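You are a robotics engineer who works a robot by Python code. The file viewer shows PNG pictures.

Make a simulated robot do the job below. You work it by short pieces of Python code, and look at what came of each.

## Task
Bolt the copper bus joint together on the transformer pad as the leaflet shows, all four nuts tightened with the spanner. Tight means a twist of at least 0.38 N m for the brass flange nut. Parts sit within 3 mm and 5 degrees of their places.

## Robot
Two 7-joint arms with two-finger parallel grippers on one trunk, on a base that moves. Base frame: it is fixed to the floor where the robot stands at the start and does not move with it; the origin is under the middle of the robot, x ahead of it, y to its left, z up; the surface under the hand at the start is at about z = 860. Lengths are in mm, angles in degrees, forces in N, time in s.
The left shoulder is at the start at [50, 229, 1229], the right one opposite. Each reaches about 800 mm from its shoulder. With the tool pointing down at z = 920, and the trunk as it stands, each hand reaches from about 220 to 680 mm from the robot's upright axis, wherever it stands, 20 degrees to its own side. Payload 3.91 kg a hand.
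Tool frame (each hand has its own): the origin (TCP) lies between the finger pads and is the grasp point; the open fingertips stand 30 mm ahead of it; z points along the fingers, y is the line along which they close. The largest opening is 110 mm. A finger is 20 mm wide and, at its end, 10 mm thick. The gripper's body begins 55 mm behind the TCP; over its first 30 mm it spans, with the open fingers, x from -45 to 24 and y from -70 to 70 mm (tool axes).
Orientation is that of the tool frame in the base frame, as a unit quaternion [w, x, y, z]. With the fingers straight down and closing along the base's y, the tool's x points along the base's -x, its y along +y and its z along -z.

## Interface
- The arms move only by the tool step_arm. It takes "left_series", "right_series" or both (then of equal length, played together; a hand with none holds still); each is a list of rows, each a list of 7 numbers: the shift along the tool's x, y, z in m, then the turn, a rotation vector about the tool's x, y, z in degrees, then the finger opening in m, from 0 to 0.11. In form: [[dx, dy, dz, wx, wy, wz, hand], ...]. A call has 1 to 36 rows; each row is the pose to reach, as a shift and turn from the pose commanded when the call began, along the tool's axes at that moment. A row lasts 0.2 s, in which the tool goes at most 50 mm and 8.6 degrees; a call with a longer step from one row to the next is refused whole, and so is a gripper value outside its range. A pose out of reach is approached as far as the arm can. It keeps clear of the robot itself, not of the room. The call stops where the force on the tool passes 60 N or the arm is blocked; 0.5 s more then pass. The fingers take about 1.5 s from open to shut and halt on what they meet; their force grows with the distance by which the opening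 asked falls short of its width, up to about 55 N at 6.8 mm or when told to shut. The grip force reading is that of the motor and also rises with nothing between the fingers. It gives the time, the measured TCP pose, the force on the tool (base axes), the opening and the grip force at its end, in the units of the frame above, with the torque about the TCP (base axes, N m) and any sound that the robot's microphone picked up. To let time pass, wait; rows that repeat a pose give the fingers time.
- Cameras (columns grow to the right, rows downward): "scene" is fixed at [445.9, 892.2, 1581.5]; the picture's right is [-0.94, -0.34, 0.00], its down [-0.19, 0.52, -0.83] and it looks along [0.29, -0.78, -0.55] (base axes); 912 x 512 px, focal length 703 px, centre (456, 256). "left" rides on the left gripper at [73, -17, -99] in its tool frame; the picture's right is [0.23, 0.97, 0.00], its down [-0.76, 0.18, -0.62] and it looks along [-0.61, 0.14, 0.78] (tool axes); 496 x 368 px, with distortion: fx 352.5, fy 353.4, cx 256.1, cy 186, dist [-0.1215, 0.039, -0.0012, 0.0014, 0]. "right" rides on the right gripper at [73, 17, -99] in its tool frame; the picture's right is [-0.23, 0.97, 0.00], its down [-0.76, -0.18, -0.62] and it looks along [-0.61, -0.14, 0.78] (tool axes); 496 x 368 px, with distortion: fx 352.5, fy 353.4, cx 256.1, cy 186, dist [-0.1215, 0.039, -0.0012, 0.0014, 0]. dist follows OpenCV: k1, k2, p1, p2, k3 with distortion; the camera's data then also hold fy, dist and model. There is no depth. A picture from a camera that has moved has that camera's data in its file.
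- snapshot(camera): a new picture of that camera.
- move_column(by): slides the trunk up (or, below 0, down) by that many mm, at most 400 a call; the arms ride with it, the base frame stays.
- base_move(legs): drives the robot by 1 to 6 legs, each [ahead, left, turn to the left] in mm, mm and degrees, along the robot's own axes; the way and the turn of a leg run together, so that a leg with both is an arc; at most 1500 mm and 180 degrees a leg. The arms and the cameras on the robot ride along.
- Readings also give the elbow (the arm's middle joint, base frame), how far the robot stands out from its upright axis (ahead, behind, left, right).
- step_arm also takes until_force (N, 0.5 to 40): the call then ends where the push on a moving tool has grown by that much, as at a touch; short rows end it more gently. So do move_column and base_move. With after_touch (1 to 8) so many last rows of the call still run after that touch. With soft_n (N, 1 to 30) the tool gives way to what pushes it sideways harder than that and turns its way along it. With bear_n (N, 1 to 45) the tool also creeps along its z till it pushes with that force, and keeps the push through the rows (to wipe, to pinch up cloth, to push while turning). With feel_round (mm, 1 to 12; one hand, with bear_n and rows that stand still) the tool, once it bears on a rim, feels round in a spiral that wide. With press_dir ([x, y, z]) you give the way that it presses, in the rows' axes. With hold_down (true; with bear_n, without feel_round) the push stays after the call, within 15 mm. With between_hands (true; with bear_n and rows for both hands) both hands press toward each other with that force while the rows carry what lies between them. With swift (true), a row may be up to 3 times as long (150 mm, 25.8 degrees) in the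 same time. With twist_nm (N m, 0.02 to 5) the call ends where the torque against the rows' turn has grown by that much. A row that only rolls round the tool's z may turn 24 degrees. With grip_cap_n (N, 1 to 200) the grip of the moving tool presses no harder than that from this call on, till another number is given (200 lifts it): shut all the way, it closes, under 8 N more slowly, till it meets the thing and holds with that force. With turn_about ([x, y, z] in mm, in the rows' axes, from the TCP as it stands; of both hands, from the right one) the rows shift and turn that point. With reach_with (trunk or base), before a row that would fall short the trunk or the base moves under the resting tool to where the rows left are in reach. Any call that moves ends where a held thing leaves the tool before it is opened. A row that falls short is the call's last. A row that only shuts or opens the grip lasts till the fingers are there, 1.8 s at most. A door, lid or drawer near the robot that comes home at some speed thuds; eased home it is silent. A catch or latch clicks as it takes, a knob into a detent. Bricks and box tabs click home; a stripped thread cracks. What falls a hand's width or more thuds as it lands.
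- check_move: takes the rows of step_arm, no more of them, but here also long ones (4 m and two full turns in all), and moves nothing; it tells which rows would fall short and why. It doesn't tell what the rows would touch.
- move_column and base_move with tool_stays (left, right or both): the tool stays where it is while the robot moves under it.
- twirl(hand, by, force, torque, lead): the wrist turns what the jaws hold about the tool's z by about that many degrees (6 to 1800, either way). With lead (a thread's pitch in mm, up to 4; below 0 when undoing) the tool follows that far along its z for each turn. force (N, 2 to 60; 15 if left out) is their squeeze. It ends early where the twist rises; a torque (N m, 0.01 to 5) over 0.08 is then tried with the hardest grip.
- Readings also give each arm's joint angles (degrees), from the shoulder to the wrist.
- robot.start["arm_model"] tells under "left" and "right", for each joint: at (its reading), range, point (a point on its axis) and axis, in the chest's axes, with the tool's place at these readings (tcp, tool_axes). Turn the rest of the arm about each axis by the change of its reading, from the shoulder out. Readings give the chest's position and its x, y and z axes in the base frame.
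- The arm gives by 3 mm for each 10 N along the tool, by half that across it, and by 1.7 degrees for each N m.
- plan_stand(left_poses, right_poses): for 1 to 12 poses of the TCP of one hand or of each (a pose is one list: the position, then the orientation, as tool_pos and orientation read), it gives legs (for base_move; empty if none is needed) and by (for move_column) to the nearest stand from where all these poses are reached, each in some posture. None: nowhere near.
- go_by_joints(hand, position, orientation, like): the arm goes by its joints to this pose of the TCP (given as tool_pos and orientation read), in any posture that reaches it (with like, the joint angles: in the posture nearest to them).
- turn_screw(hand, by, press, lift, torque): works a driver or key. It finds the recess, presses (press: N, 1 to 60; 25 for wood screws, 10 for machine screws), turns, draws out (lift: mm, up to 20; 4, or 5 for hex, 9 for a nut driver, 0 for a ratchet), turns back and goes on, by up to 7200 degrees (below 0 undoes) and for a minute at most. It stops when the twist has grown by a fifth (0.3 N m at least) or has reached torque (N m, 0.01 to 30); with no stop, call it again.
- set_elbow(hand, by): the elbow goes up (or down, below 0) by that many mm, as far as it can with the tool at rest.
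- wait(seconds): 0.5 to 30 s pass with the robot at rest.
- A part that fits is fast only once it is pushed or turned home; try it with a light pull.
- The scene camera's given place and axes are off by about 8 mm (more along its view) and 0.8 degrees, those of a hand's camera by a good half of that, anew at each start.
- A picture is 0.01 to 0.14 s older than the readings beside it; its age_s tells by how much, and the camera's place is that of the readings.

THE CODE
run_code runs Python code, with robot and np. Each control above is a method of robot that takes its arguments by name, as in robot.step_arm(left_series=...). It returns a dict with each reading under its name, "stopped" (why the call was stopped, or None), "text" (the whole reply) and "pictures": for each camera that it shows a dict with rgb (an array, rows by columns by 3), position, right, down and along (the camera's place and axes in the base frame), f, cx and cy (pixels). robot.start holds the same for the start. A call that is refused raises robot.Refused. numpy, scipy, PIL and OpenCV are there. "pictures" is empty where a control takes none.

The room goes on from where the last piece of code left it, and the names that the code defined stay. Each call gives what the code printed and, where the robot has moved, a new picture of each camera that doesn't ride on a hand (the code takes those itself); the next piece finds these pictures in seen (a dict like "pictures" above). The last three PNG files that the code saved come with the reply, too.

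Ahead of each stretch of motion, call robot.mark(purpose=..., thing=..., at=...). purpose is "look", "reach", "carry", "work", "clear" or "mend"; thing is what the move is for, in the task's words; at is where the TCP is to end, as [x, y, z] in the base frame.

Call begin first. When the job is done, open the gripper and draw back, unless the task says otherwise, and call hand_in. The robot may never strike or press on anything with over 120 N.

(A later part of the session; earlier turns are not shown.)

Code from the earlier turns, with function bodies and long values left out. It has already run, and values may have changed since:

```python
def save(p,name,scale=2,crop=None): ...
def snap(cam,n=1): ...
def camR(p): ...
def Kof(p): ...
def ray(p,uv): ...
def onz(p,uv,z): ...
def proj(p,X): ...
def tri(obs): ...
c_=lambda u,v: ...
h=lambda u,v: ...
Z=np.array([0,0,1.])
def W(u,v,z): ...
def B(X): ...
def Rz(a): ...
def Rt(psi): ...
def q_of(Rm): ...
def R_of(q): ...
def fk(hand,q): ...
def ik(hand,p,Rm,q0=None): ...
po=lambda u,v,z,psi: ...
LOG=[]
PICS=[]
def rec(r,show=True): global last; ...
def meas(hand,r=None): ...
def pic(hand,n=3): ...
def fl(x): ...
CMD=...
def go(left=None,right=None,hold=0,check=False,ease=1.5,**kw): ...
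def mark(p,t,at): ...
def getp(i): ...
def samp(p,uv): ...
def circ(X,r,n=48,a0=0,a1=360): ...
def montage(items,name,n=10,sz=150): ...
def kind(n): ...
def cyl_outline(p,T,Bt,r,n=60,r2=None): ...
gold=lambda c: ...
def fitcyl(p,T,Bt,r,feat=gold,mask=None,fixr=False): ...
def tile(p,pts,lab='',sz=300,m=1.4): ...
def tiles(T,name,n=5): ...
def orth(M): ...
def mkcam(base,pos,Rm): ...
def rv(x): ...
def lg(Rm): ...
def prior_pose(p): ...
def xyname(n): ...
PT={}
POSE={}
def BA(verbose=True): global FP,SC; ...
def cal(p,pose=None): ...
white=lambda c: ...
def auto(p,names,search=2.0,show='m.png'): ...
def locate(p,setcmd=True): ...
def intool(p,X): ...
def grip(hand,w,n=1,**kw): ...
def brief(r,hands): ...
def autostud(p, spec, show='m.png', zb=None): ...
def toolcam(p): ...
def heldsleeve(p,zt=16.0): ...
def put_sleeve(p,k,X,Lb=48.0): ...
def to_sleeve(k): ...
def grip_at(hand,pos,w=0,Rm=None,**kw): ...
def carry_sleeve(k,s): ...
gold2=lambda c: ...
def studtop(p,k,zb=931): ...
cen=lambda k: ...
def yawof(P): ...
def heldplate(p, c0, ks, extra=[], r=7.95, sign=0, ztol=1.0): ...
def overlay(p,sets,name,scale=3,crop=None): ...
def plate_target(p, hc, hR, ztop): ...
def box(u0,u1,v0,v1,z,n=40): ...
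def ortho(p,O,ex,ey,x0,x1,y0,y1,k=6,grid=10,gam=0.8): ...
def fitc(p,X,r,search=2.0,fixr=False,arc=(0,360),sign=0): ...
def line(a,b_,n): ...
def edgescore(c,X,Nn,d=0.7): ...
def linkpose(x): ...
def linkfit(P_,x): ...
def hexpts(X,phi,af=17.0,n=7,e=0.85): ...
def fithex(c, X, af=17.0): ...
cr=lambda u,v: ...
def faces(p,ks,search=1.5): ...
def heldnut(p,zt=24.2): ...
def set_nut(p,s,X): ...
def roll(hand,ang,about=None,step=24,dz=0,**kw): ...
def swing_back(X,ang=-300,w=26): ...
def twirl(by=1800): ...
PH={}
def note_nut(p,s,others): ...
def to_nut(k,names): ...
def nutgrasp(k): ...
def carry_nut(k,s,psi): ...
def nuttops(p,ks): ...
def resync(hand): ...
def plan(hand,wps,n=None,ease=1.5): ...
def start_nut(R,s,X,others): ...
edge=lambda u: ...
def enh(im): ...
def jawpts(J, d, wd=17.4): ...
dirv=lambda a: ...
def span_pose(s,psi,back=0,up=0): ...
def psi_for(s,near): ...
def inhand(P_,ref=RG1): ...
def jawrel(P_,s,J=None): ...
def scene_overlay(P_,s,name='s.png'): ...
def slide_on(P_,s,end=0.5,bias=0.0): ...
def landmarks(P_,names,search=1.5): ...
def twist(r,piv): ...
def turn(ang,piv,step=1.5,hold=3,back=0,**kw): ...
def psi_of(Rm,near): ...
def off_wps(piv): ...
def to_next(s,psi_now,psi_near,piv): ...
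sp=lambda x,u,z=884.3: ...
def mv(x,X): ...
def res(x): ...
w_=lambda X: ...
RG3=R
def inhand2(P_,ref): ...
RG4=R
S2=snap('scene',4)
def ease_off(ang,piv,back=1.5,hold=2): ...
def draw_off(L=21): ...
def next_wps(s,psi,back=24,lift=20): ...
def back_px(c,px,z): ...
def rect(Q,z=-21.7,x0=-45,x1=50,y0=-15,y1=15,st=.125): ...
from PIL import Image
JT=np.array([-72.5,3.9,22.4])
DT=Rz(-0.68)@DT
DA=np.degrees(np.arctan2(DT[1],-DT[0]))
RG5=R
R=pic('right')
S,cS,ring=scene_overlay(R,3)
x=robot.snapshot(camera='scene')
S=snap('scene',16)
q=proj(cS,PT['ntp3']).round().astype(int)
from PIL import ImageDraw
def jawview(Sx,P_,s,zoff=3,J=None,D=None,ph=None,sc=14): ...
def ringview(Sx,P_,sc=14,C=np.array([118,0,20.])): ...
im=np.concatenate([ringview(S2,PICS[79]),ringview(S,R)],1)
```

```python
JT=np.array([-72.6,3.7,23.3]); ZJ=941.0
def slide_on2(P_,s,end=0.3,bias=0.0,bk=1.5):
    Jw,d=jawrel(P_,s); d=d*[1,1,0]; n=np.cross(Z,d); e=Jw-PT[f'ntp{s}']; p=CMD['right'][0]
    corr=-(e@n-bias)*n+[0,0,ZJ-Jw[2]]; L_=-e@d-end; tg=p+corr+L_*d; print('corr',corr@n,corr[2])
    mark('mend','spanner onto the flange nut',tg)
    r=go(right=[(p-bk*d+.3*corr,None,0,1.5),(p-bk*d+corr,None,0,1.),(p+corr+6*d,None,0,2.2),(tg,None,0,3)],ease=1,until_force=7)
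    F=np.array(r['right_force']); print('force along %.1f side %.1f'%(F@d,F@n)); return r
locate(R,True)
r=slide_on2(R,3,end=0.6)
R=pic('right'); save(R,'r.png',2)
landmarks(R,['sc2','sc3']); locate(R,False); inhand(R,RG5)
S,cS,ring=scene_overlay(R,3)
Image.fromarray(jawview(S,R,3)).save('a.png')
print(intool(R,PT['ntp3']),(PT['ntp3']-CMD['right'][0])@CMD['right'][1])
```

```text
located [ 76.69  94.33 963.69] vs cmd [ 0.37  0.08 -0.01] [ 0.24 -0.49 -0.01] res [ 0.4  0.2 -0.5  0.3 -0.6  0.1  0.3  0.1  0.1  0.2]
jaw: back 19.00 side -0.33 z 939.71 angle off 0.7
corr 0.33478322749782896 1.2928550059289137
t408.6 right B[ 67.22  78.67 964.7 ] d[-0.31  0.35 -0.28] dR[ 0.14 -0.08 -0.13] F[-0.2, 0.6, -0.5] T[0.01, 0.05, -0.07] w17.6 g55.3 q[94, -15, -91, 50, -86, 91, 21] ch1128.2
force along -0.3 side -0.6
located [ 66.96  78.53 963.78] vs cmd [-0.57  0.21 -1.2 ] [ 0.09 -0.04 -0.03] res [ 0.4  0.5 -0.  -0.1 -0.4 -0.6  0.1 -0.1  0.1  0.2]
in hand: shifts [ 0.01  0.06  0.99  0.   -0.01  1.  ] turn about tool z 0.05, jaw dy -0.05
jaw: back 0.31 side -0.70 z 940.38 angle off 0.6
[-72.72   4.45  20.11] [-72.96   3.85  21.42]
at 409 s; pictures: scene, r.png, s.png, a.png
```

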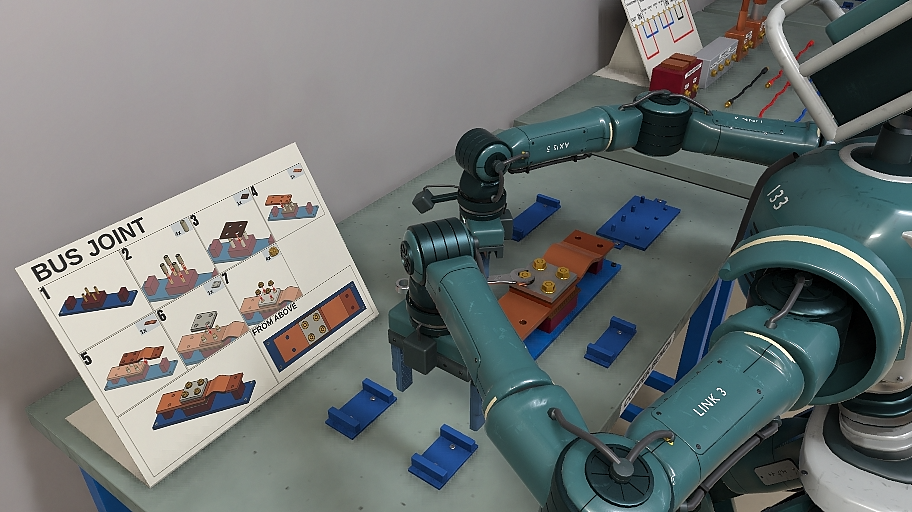

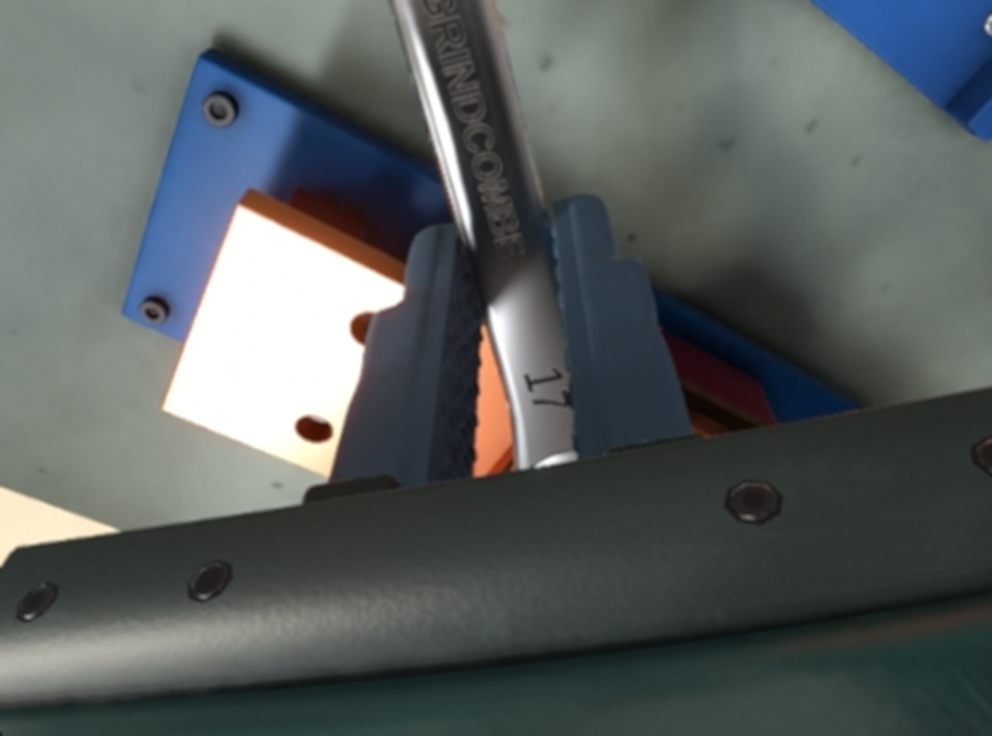

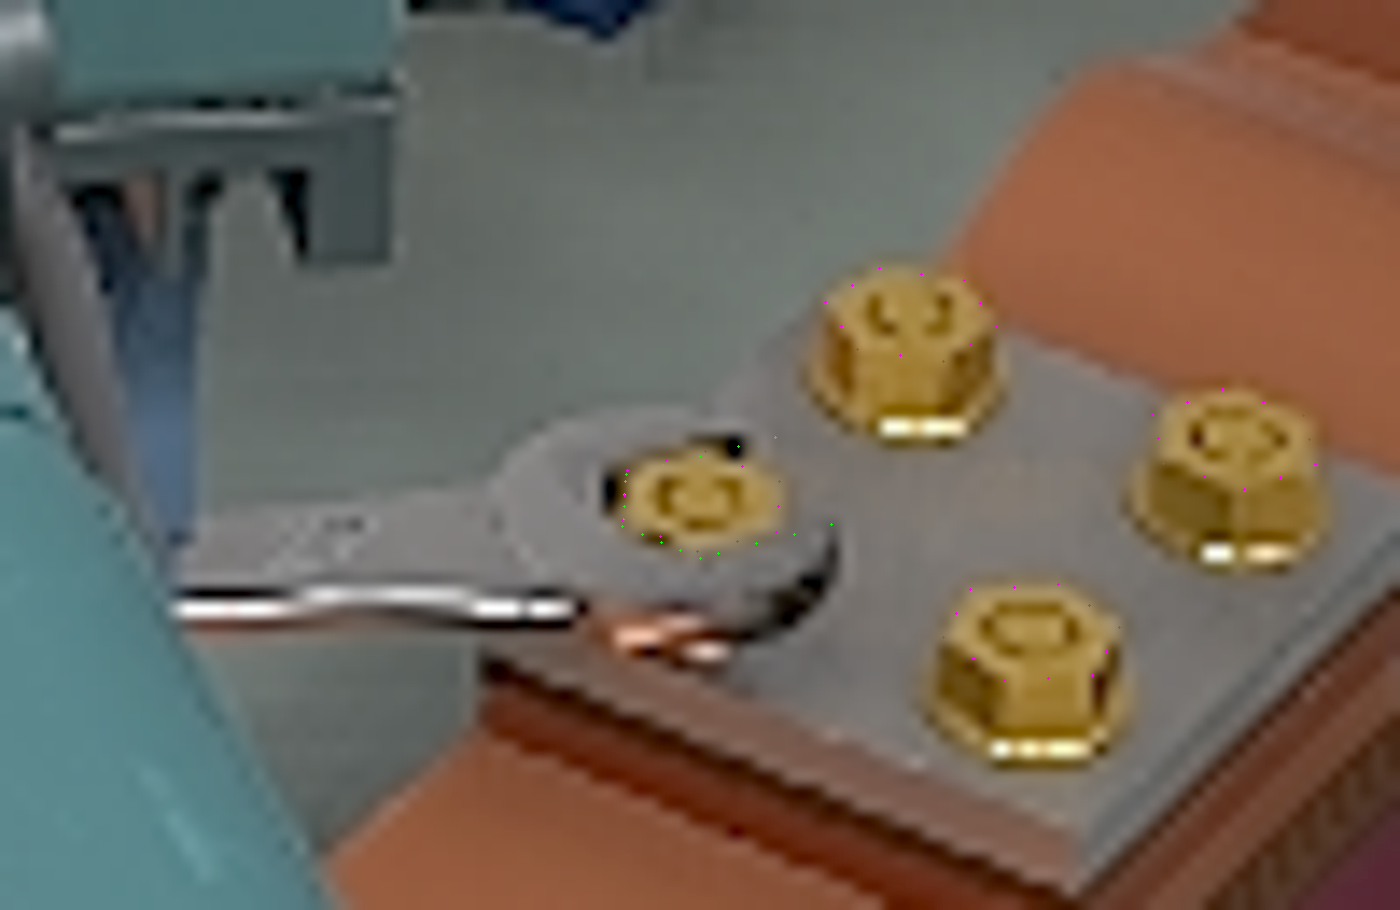

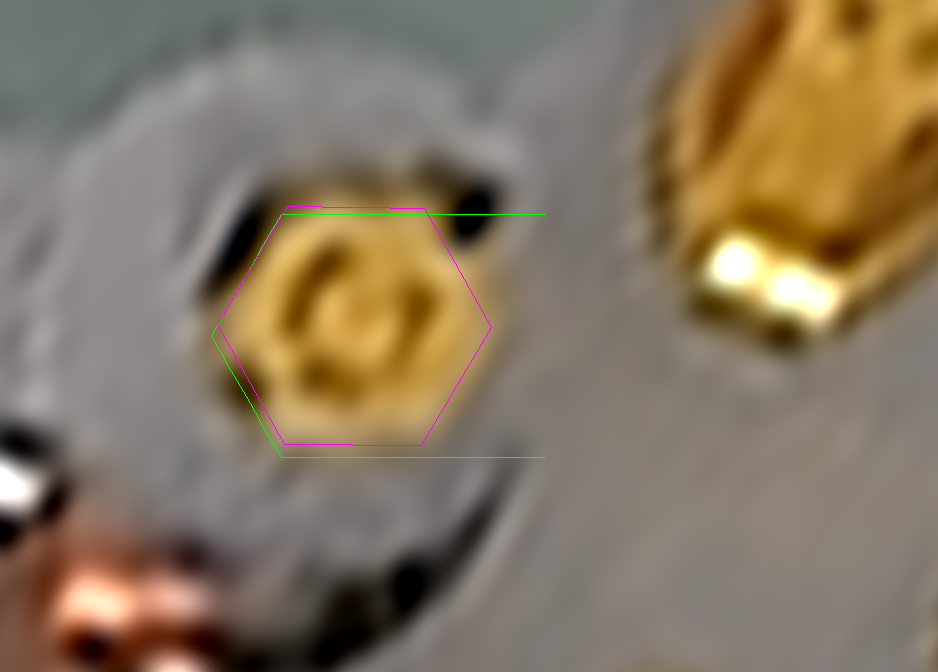

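```python
def turn2(ang,piv,step=2,hold=3,back=0,dz=0,**kw):
    sh=-DT*[1,1,0]*back+np.array([0,0,-dz])
    n=max(1,int(np.ceil(abs(ang)/step-1e-9))); rows=[fl(sh*min(1,k/min(n,4))/1000)+[0,0,ang*k/n,0] for k in range(1,n+1)]; rows+=[rows[-1]]*hold
    p0,R0_,w0=CMD['right']; R1=R0_@Rz(ang); tg=p0+R0_@(piv+sh)-R1@piv
    mark('work','tighten the flange nut with the spanner',tg)
    r=rec(robot.step_arm(right_series=rows,turn_about=fl(piv),**kw),False)
    CMD['right']=[tg,R1,w0]; brief(r,['right'])
    if r['stopped']: CMD['right'][0],CMD['right'][1]=meas('right')
    return twist(r,piv)
PIV=np.array([-72.9,4.1,22.5])
M=turn2(35,PIV,dz=-0.4,back=-0.2,twist_nm=0.55)
R=pic('right'); save(R,'r.png',2)
S,cS,ring=scene_overlay(R,3)
Image.fromarray(jawview(S,R,3,ph=PH[3]-33)).save('a.png')
```

```text
t414.0 right B[ 89.41  39.54 964.  ] d[ 0.34 -0.4  -0.58] dR[-0.24 -0.21  0.34] F[-0.3, 3.6, -0.2] T[-0.15, 0.02, 0.21] w17.6 g55.0 q[94, -9, -92, 54, -86, 90, 53] ch1128.2
   >> None {'left_mean force': [-0.2, -0.07, -0.29], 'right_mean force': [-1.2, 3.94, -0.44]}
   psi 189.1 twist about the stud 0.49 N m; force along 0.6 side -4.1 up -0.4
jaw: back 0.38 side -0.17 z 940.53 angle off 26.1
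at 414 s; pictures: scene, r.png, s.png, a.png
```

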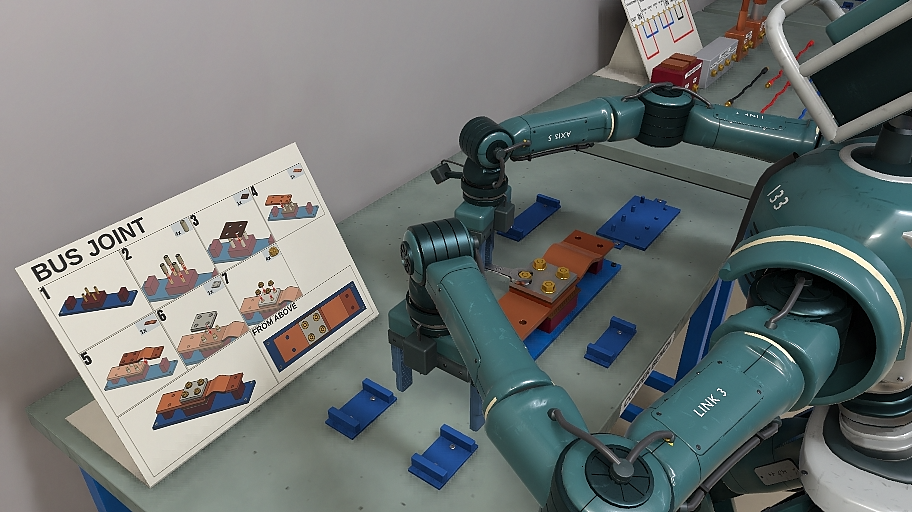

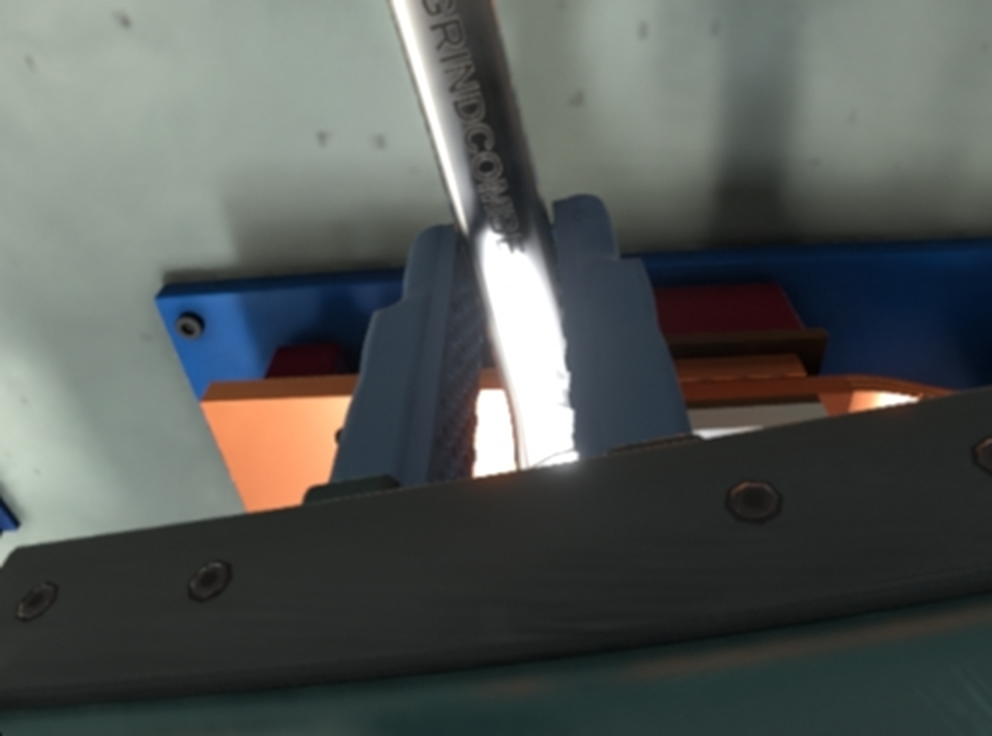

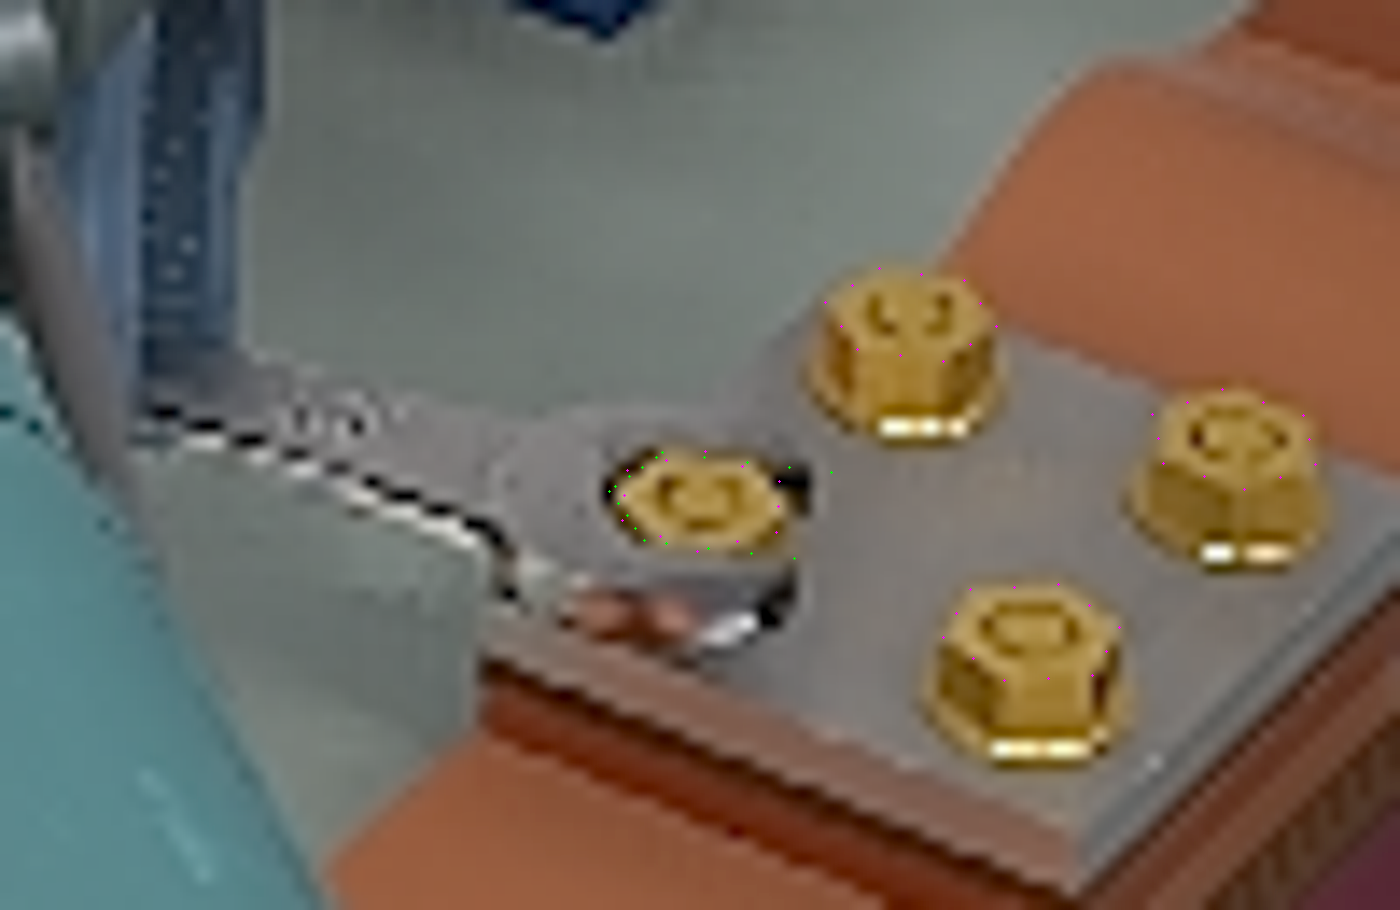

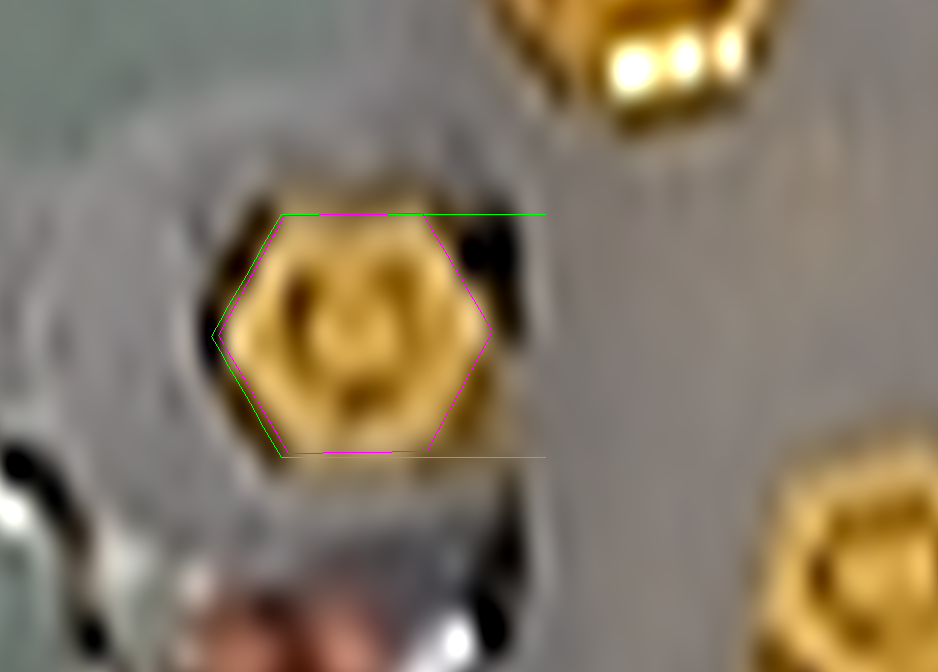

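```python
M=turn2(6,PIV,twist_nm=0.4)
R=pic('right'); S=snap('scene',8)
Image.fromarray(jawview(S,R,3,ph=PH[3]-39)).save('a.png')
```

```text
t416.1 right B[ 89.01  34.33 963.6 ] d[-1.25  1.94 -0.98] dR[-0.03 -0.23  0.71] F[0.3, 3.1, -1.7] T[-0.11, 0.04, 0.34] w17.9 g55.0 q[94, -8, -92, 55, -85, 90, 59] ch1128.2
   >> None {'left_mean force': [-0.1, -0.08, -0.02], 'right_mean force': [-0.03, 3.76, -0.47]}
   psi 183.5 twist about the stud 0.61 N m; force along -0.2 side -3.8 up -0.5
at 416 s; pictures: scene, a.png
```

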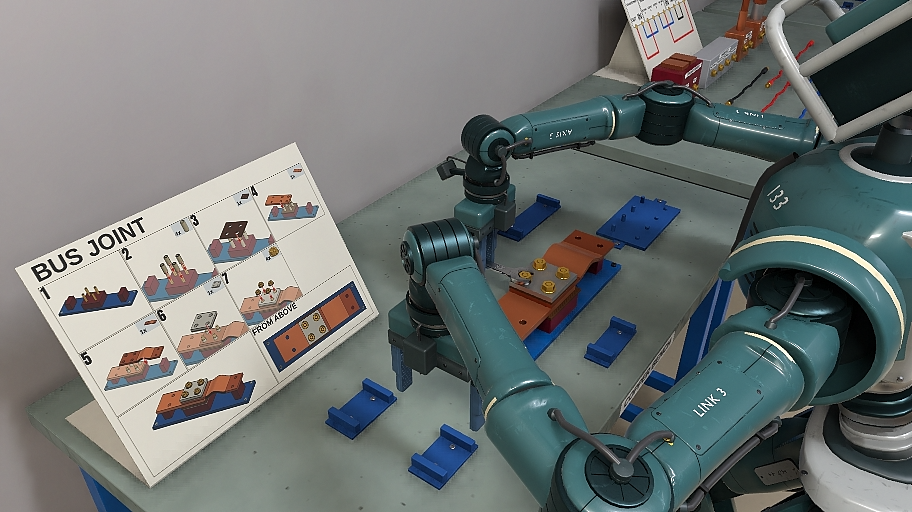

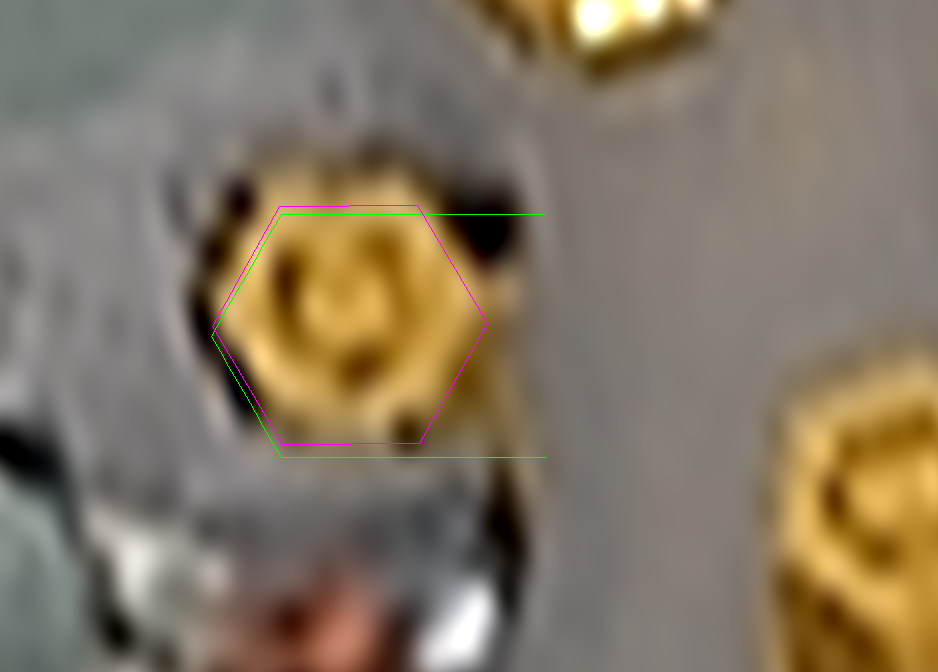

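```python
M=ease_off(2.5,PIV,hold=0,back=1.0)
PH[3]=(28.5-38)%60
if abs(M)<0.15:
    r=draw_off()
    R=pic('right'); save(R,'r.png',2)
    S,cS,ring=scene_overlay(R,3)
```

```text
t416.8 right B[ 92.08  34.89 964.  ] d[ 1.27 -0.98 -0.58] dR[ 0.31 -0.37 -0.53] F[-0.7, 2.2, -1.9] T[0.05, 0.06, -0.15] w17.5 g54.9 q[94, -8, -92, 54, -86, 90, 57] ch1128.2
   psi 184.8 twist about the stud 0.00 N m; force along 0.5 side -2.2 up -1.9
t418.6 right B[110.34  42.34 963.3 ] d[-0.12 -0.94 -1.28] dR[ 0.19 -0.48 -0.17] F[-0.1, 0.4, -1.0] T[-0.04, -0.01, 0.0] w17.5 g55.6 q[94, -12, -92, 44, -86, 90, 51] ch1128.2
jaw: back 22.09 side 0.34 z 939.40 angle off -0.0
at 419 s; pictures: scene, r.png, s.png
```

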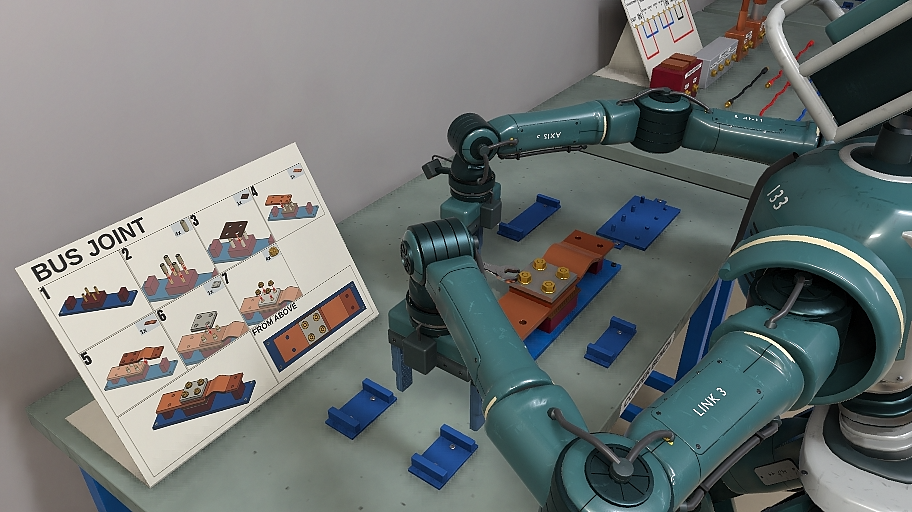

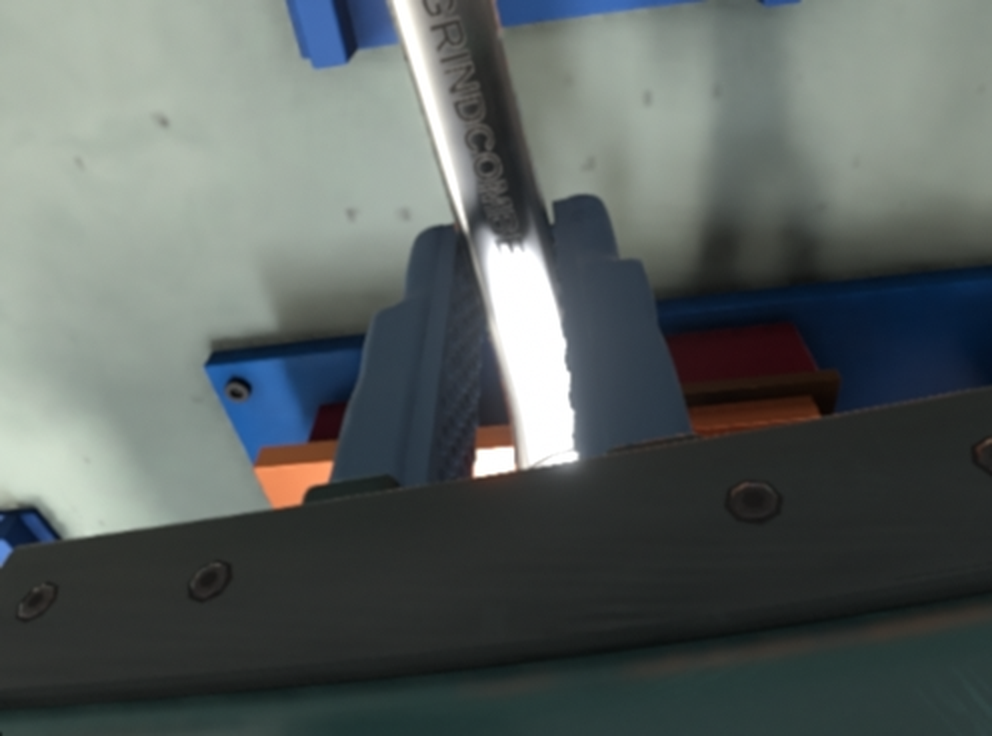

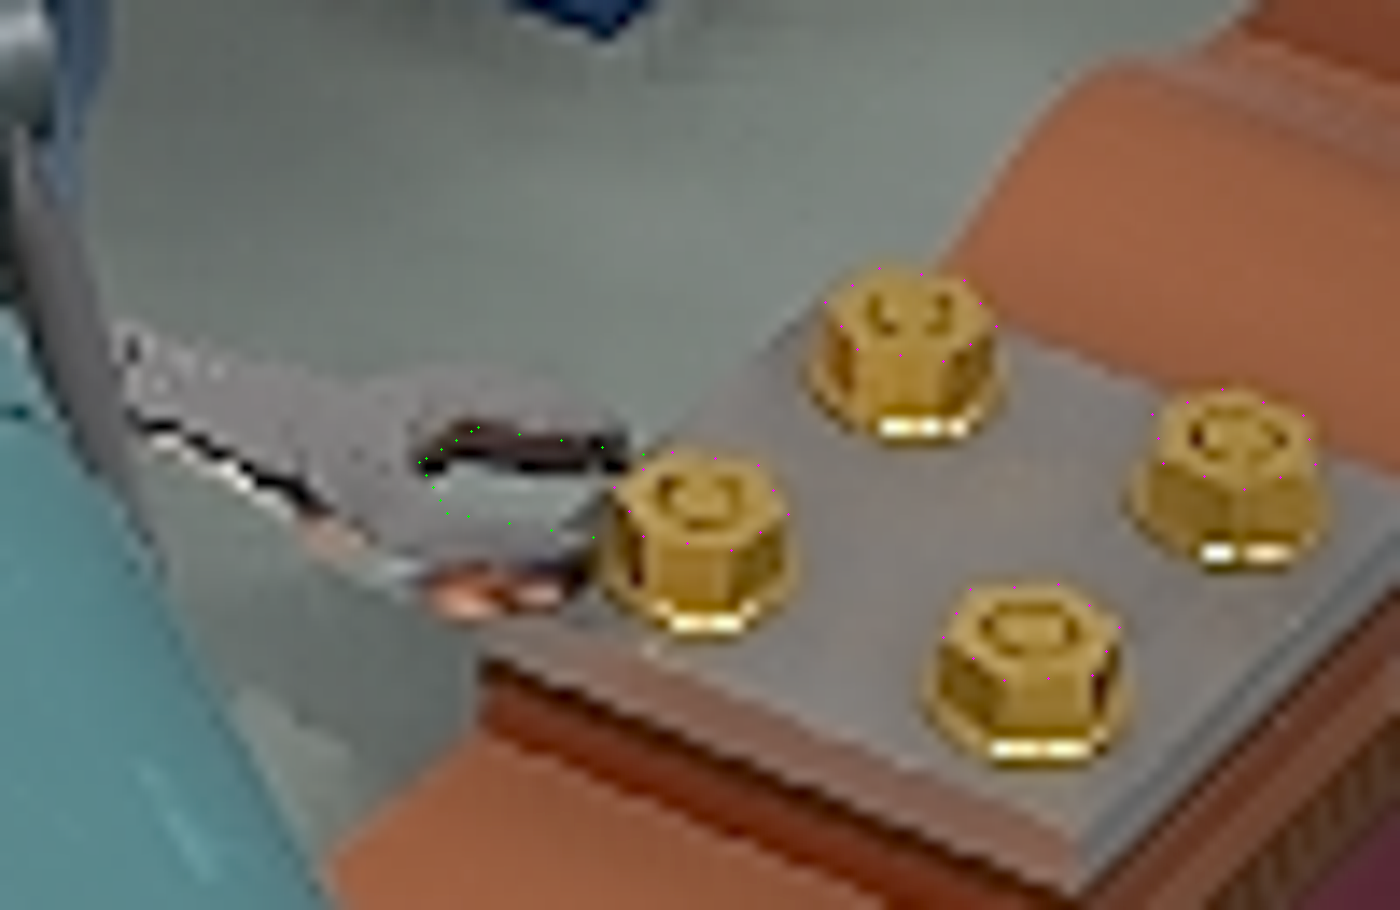

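```python
JT=np.array([-72.8,3.9,23.0]); ZJ=940.8
psi0=psi_for(0,-10); print(psi0)
p,R0_,_=CMD['right']; d0=(R0_@DT)*[1,1,0]; ps0=psi_of(R0_,-175)
tg,Rm=span_pose(0,psi0,24); d=dirv(psi0+DA)
a=p-5*d0+[0,0,16]; b=tg-5*d+[0,0,20]
wps=[(a,R0_,0,9)]
for f in (.25,.5,.75,1):
    wps.append((a+(b-a)*f+[0,0,22*np.sin(np.pi*f)],Rt(ps0+(psi0-ps0)*f),0,30))
wps+=[(tg+[0,0,3]-4*d,Rm,0,9),(tg,Rm,0,3)]
for w in wps: print(B(w[0]),B(w[0]+w[1]@JT),B(w[0]+w[1]@np.array([128,0,22])))
go(right=wps,check=True)
```

```text
-9.840663458294742
[115.14  45.05 980.58] [ 43.01  34.44 957.58] [242.59  56.88 958.58]
[ 54.9   30.07 996.94] [  7.64 -25.43 973.94] [142.98 122.95 974.94]
[  -5.34   15.1  1004.19] [ -4.32 -57.8  981.19] [ -0.27 143.   982.19]
[-65.57   0.13 998.55] [-16.78 -54.04 975.55] [-146.03   99.68  976.55]
[-125.81  -14.85  983.8 ] [-53.42 -23.45 960.8 ] [-251.93    7.03  961.8 ]
[-124.82  -14.75  966.8 ] [-52.42 -23.35 943.8 ] [-250.93    7.12  944.8 ]
[-120.83  -14.37  963.8 ] [-48.44 -22.97 940.8 ] [-246.95    7.51  941.8 ]
27 every row is in reach
at 419 s; pictures: scene
```

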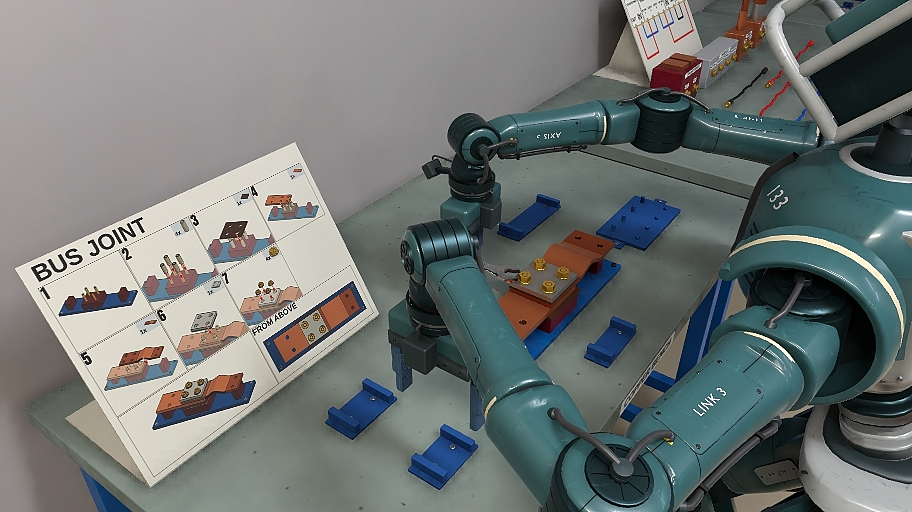

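```python
print('axis',B(np.array([205.2,47.9,1129.])))
mn=[]
for r_ in LOG:
    if 'right_tool_pos' in r_ and r_['t']>330:
        tp,tR=meas('right',r_); mn.append((r_['t'],B(tp).round(),B(tp+tR@np.array([128,0,22])).round(),r_['right_force']))
for m in sorted(mn,key=lambda m:m[2][0])[:4]: print(m)
```

```text
axis [-422.57  -52.13 1129.  ]
(360.8, array([-119.,   14.,  966.]), array([-247.,   11.,  945.]), [-0.4, 0.2, -1.3])
(363.1, array([-98.,  20., 964.]), array([-226.,   17.,  943.]), [-2.7, -0.1, 0.0])
(365.0, array([-96.,  31., 964.]), array([-223.,   45.,  943.]), [-6.9, -0.6, 0.2])
(367.3, array([-95.,  44., 965.]), array([-216.,   85.,  944.]), [-4.0, -1.7, -2.7])
at 419 s; pictures: none, as the robot has not moved
```

```python
mark('carry','spanner to the next flange nut',tg)
r=go(right=wps)
R=pic('right'); save(R,'r.png',2)
c=cal(R); print({n:proj(c,PT[n]).round() for n in PT if n[:2] in('bw','sc','rs')})
S,cS,ring=scene_overlay(R,0)
ims=[rect(Q,-19.4) for Q in (RG3,RG4,RG5,R)]
im=np.concatenate(ims,0); Image.fromarray(np.clip(im,0,255).astype(np.uint8)).resize((im.shape[1]*3//2,im.shape[0]*3//2)).save('a.png')
inhand(R,RG5); inhand(R,RG3)
```

```text
t424.2 right B[-122.34  -14.25  962.8 ] d[-1.51  0.12 -1.  ] dR[ 0.01 -0.47 -0.13] F[0.3, -0.1, -0.9] T[0.0, -0.07, -0.04] w17.5 g54.4 q[91, 9, -86, 114, -88, 93, -65] ch1128.2
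{'sc0': array([101., 241.]), 'sc1': array([154., 292.]), 'sc2': array([558.,  88.]), 'sc3': array([546., 180.]), 'rs0': array([232.,  66.]), 'rs1': array([328.,  26.]), 'bw0': array([359., 316.]), 'bw1': array([447., 294.])}
jaw: back 25.12 side 0.22 z 940.25 angle off -0.1
in hand: shifts [-0.18 -0.19  0.76  0.03  0.    0.94] turn about tool z -0.16, jaw dy 0.12
in hand: shifts [-0.54 -2.51  0.23  0.09  0.46  0.99] turn about tool z -2.46, jaw dy 2.17
at 424 s; pictures: scene, r.png, s.png, a.png
```

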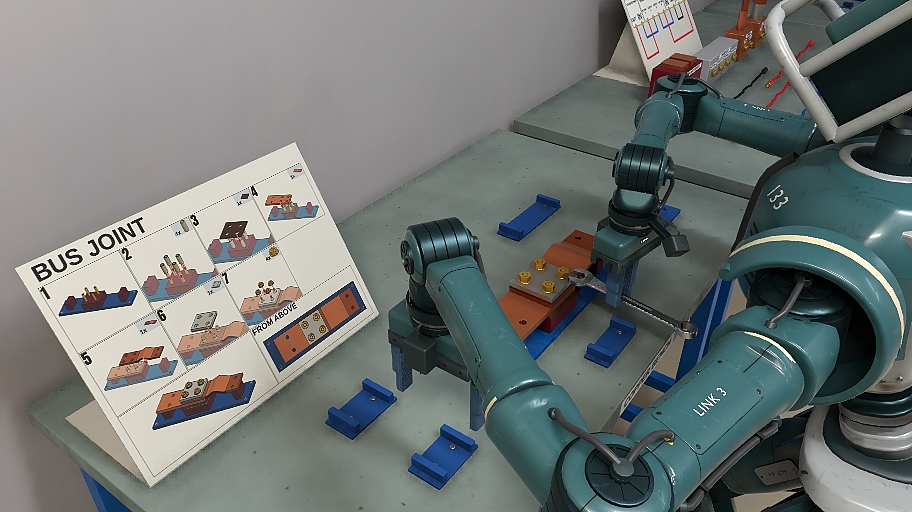

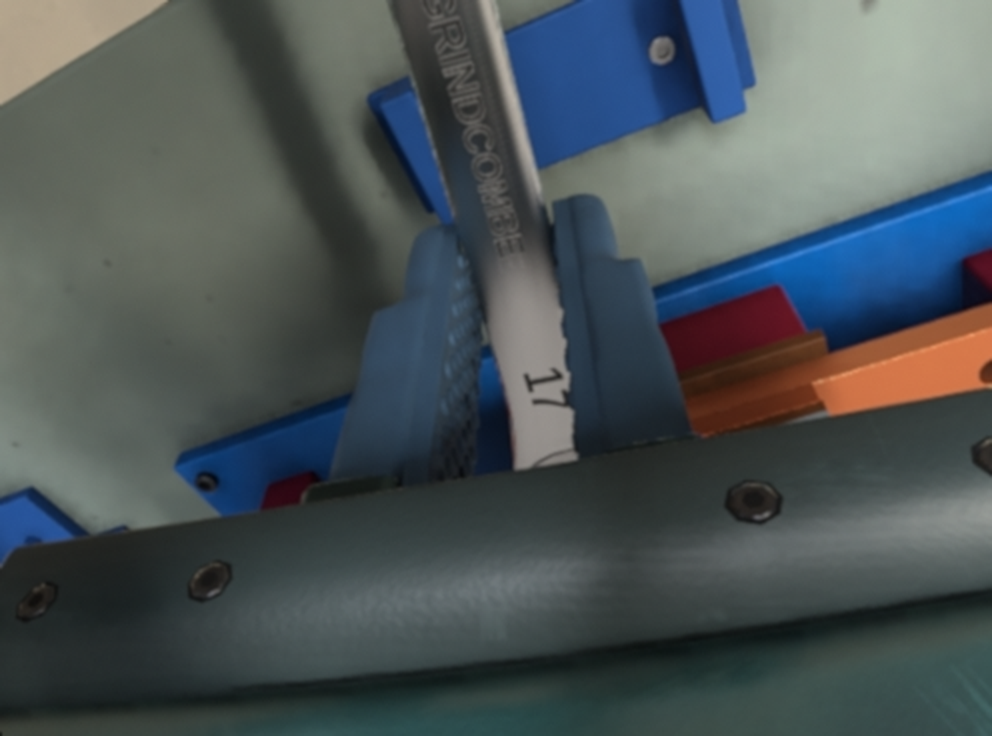

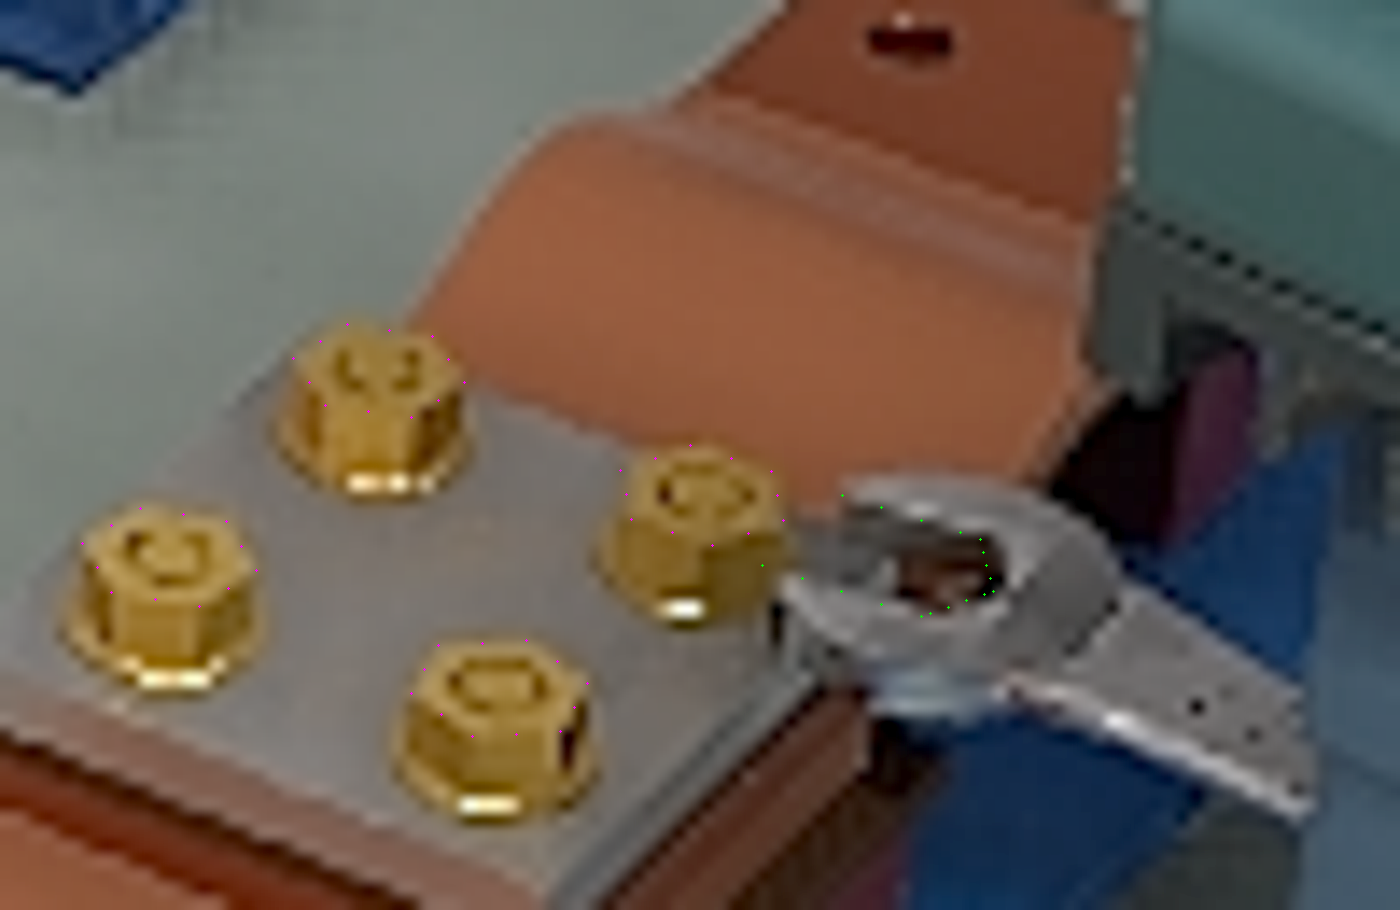

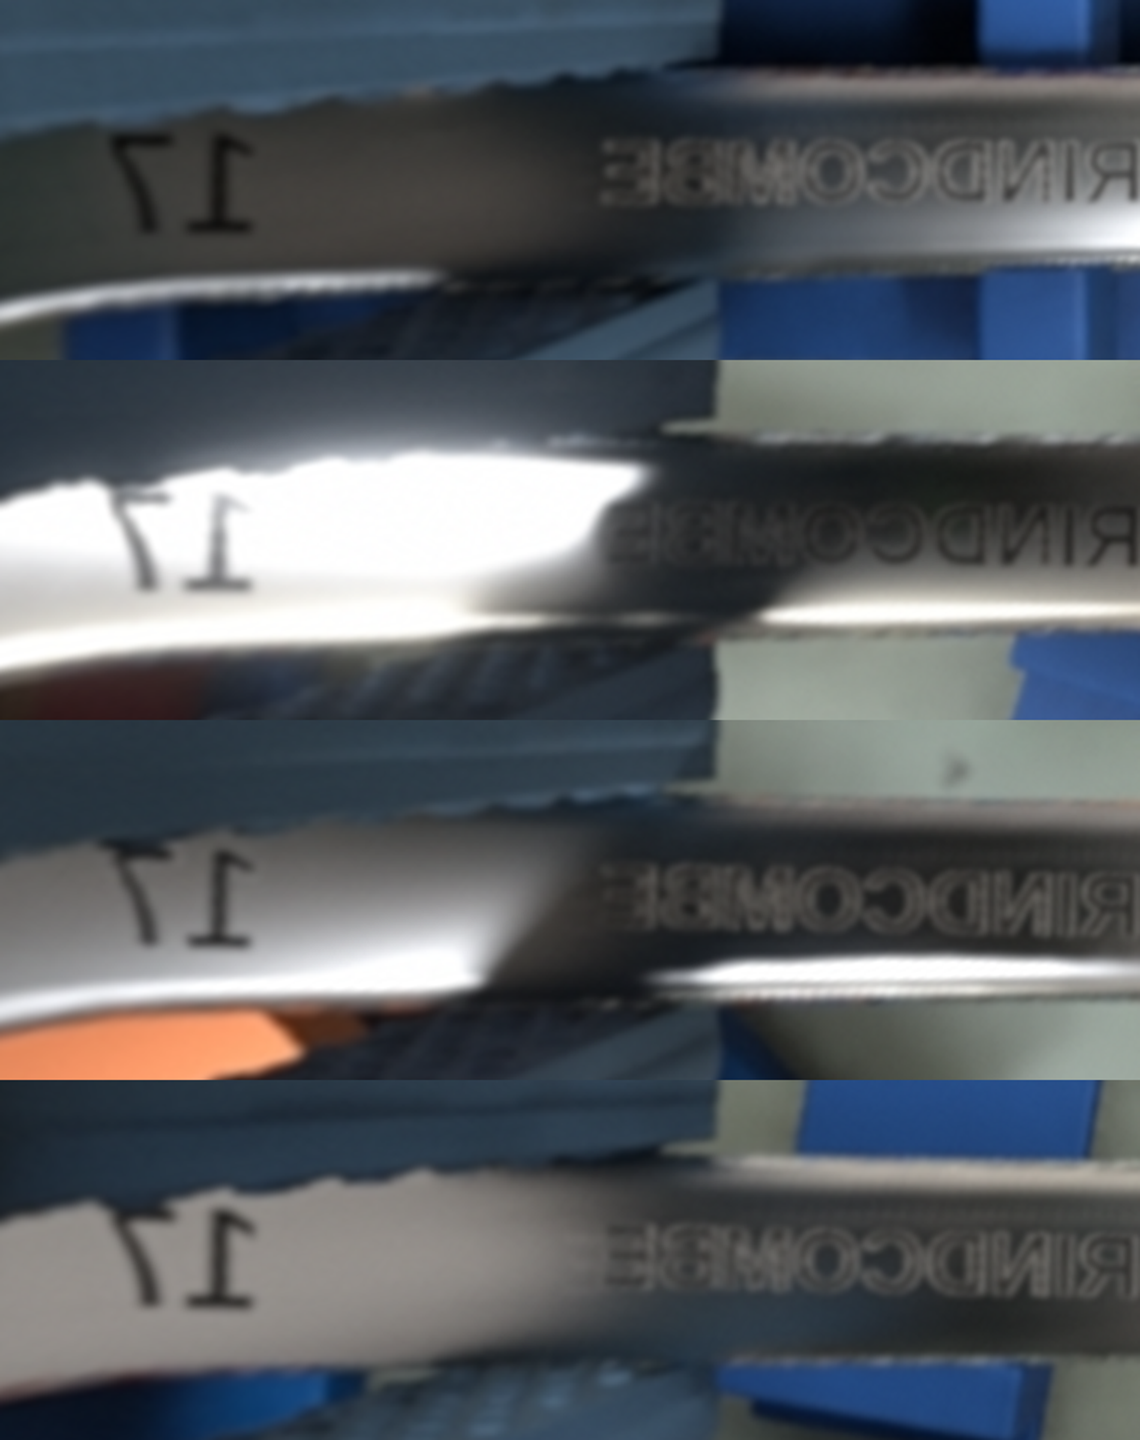

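```python
landmarks(R,['sc0','rs1'],2.5); locate(R,True); jawrel(R,0); RG6=R
S=snap('scene',12)
Image.fromarray(jawview(S,R,0)).save('a.png')
```

```text
located [-122.18  -15.13  962.83] vs cmd [-1.34 -0.77 -0.97] [-0.07 -0.51 -0.16] res [-0.7  0.2 -0.3  0.1 -0.6 -1.7  0.3 -0.5  0.1 -0.2]
jaw: back 25.27 side -0.90 z 940.46 angle off -0.2
at 424 s; pictures: a.png
```

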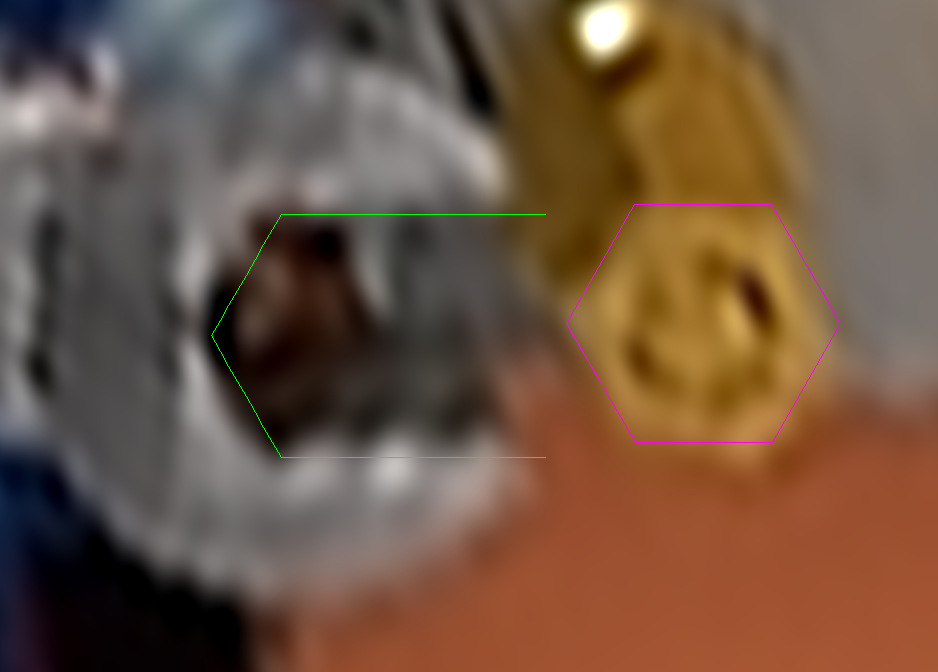

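```python
JT=np.array([-72.8,4.3,23.0]); ZJ=941.4
r=slide_on(R,0,end=0.2)
R=pic('right'); save(R,'r.png',2)
c=cal(R); print({n:proj(c,PT[n]).round() for n in PT if n[:2] in('sc','rs')})
S,cS,ring=scene_overlay(R,0)
Image.fromarray(jawview(S,R,0)).save('a.png'); inhand(R,RG6)
```

```text
jaw: back 25.16 side -0.51 z 940.46 angle off -0.2
t426.2 right B[-112.46  -12.81  963.3 ] d[-15.07  -0.52  -0.47] dR[-0.05 -0.22 -0.13] F[-0.3, 0.9, -0.1] T[0.0, -0.09, -0.03] w17.5 g55.4 q[91, 9, -86, 112, -88, 93, -67] ch1128.2
   >> stopped in row 7 (right hand): the force on the tool changed by as much as was asked; the commanded pose now lies on the row's line, as far along as the tool got {'stopped in row 7 (right hand)': "the force on the tool changed by as much as was asked; the commanded pose now lies on the row's line, as far along as the tool got"}
   (CMD position reset to the reading)
force along -0.5 side 0.8
{'sc0': array([ 93., 234.]), 'sc1': array([147., 287.]), 'sc2': array([557.,  76.]), 'sc3': array([545., 172.]), 'rs0': array([222.,  52.]), 'rs1': array([320.,  11.])}
jaw: back 15.44 side 1.46 z 940.19 angle off -0.1
in hand: shifts [ 0.01  0.03  0.99 -0.01 -0.01  1.  ] turn about tool z 0.03, jaw dy -0.03
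at 426 s; pictures: scene, r.png, s.png, a.png
```

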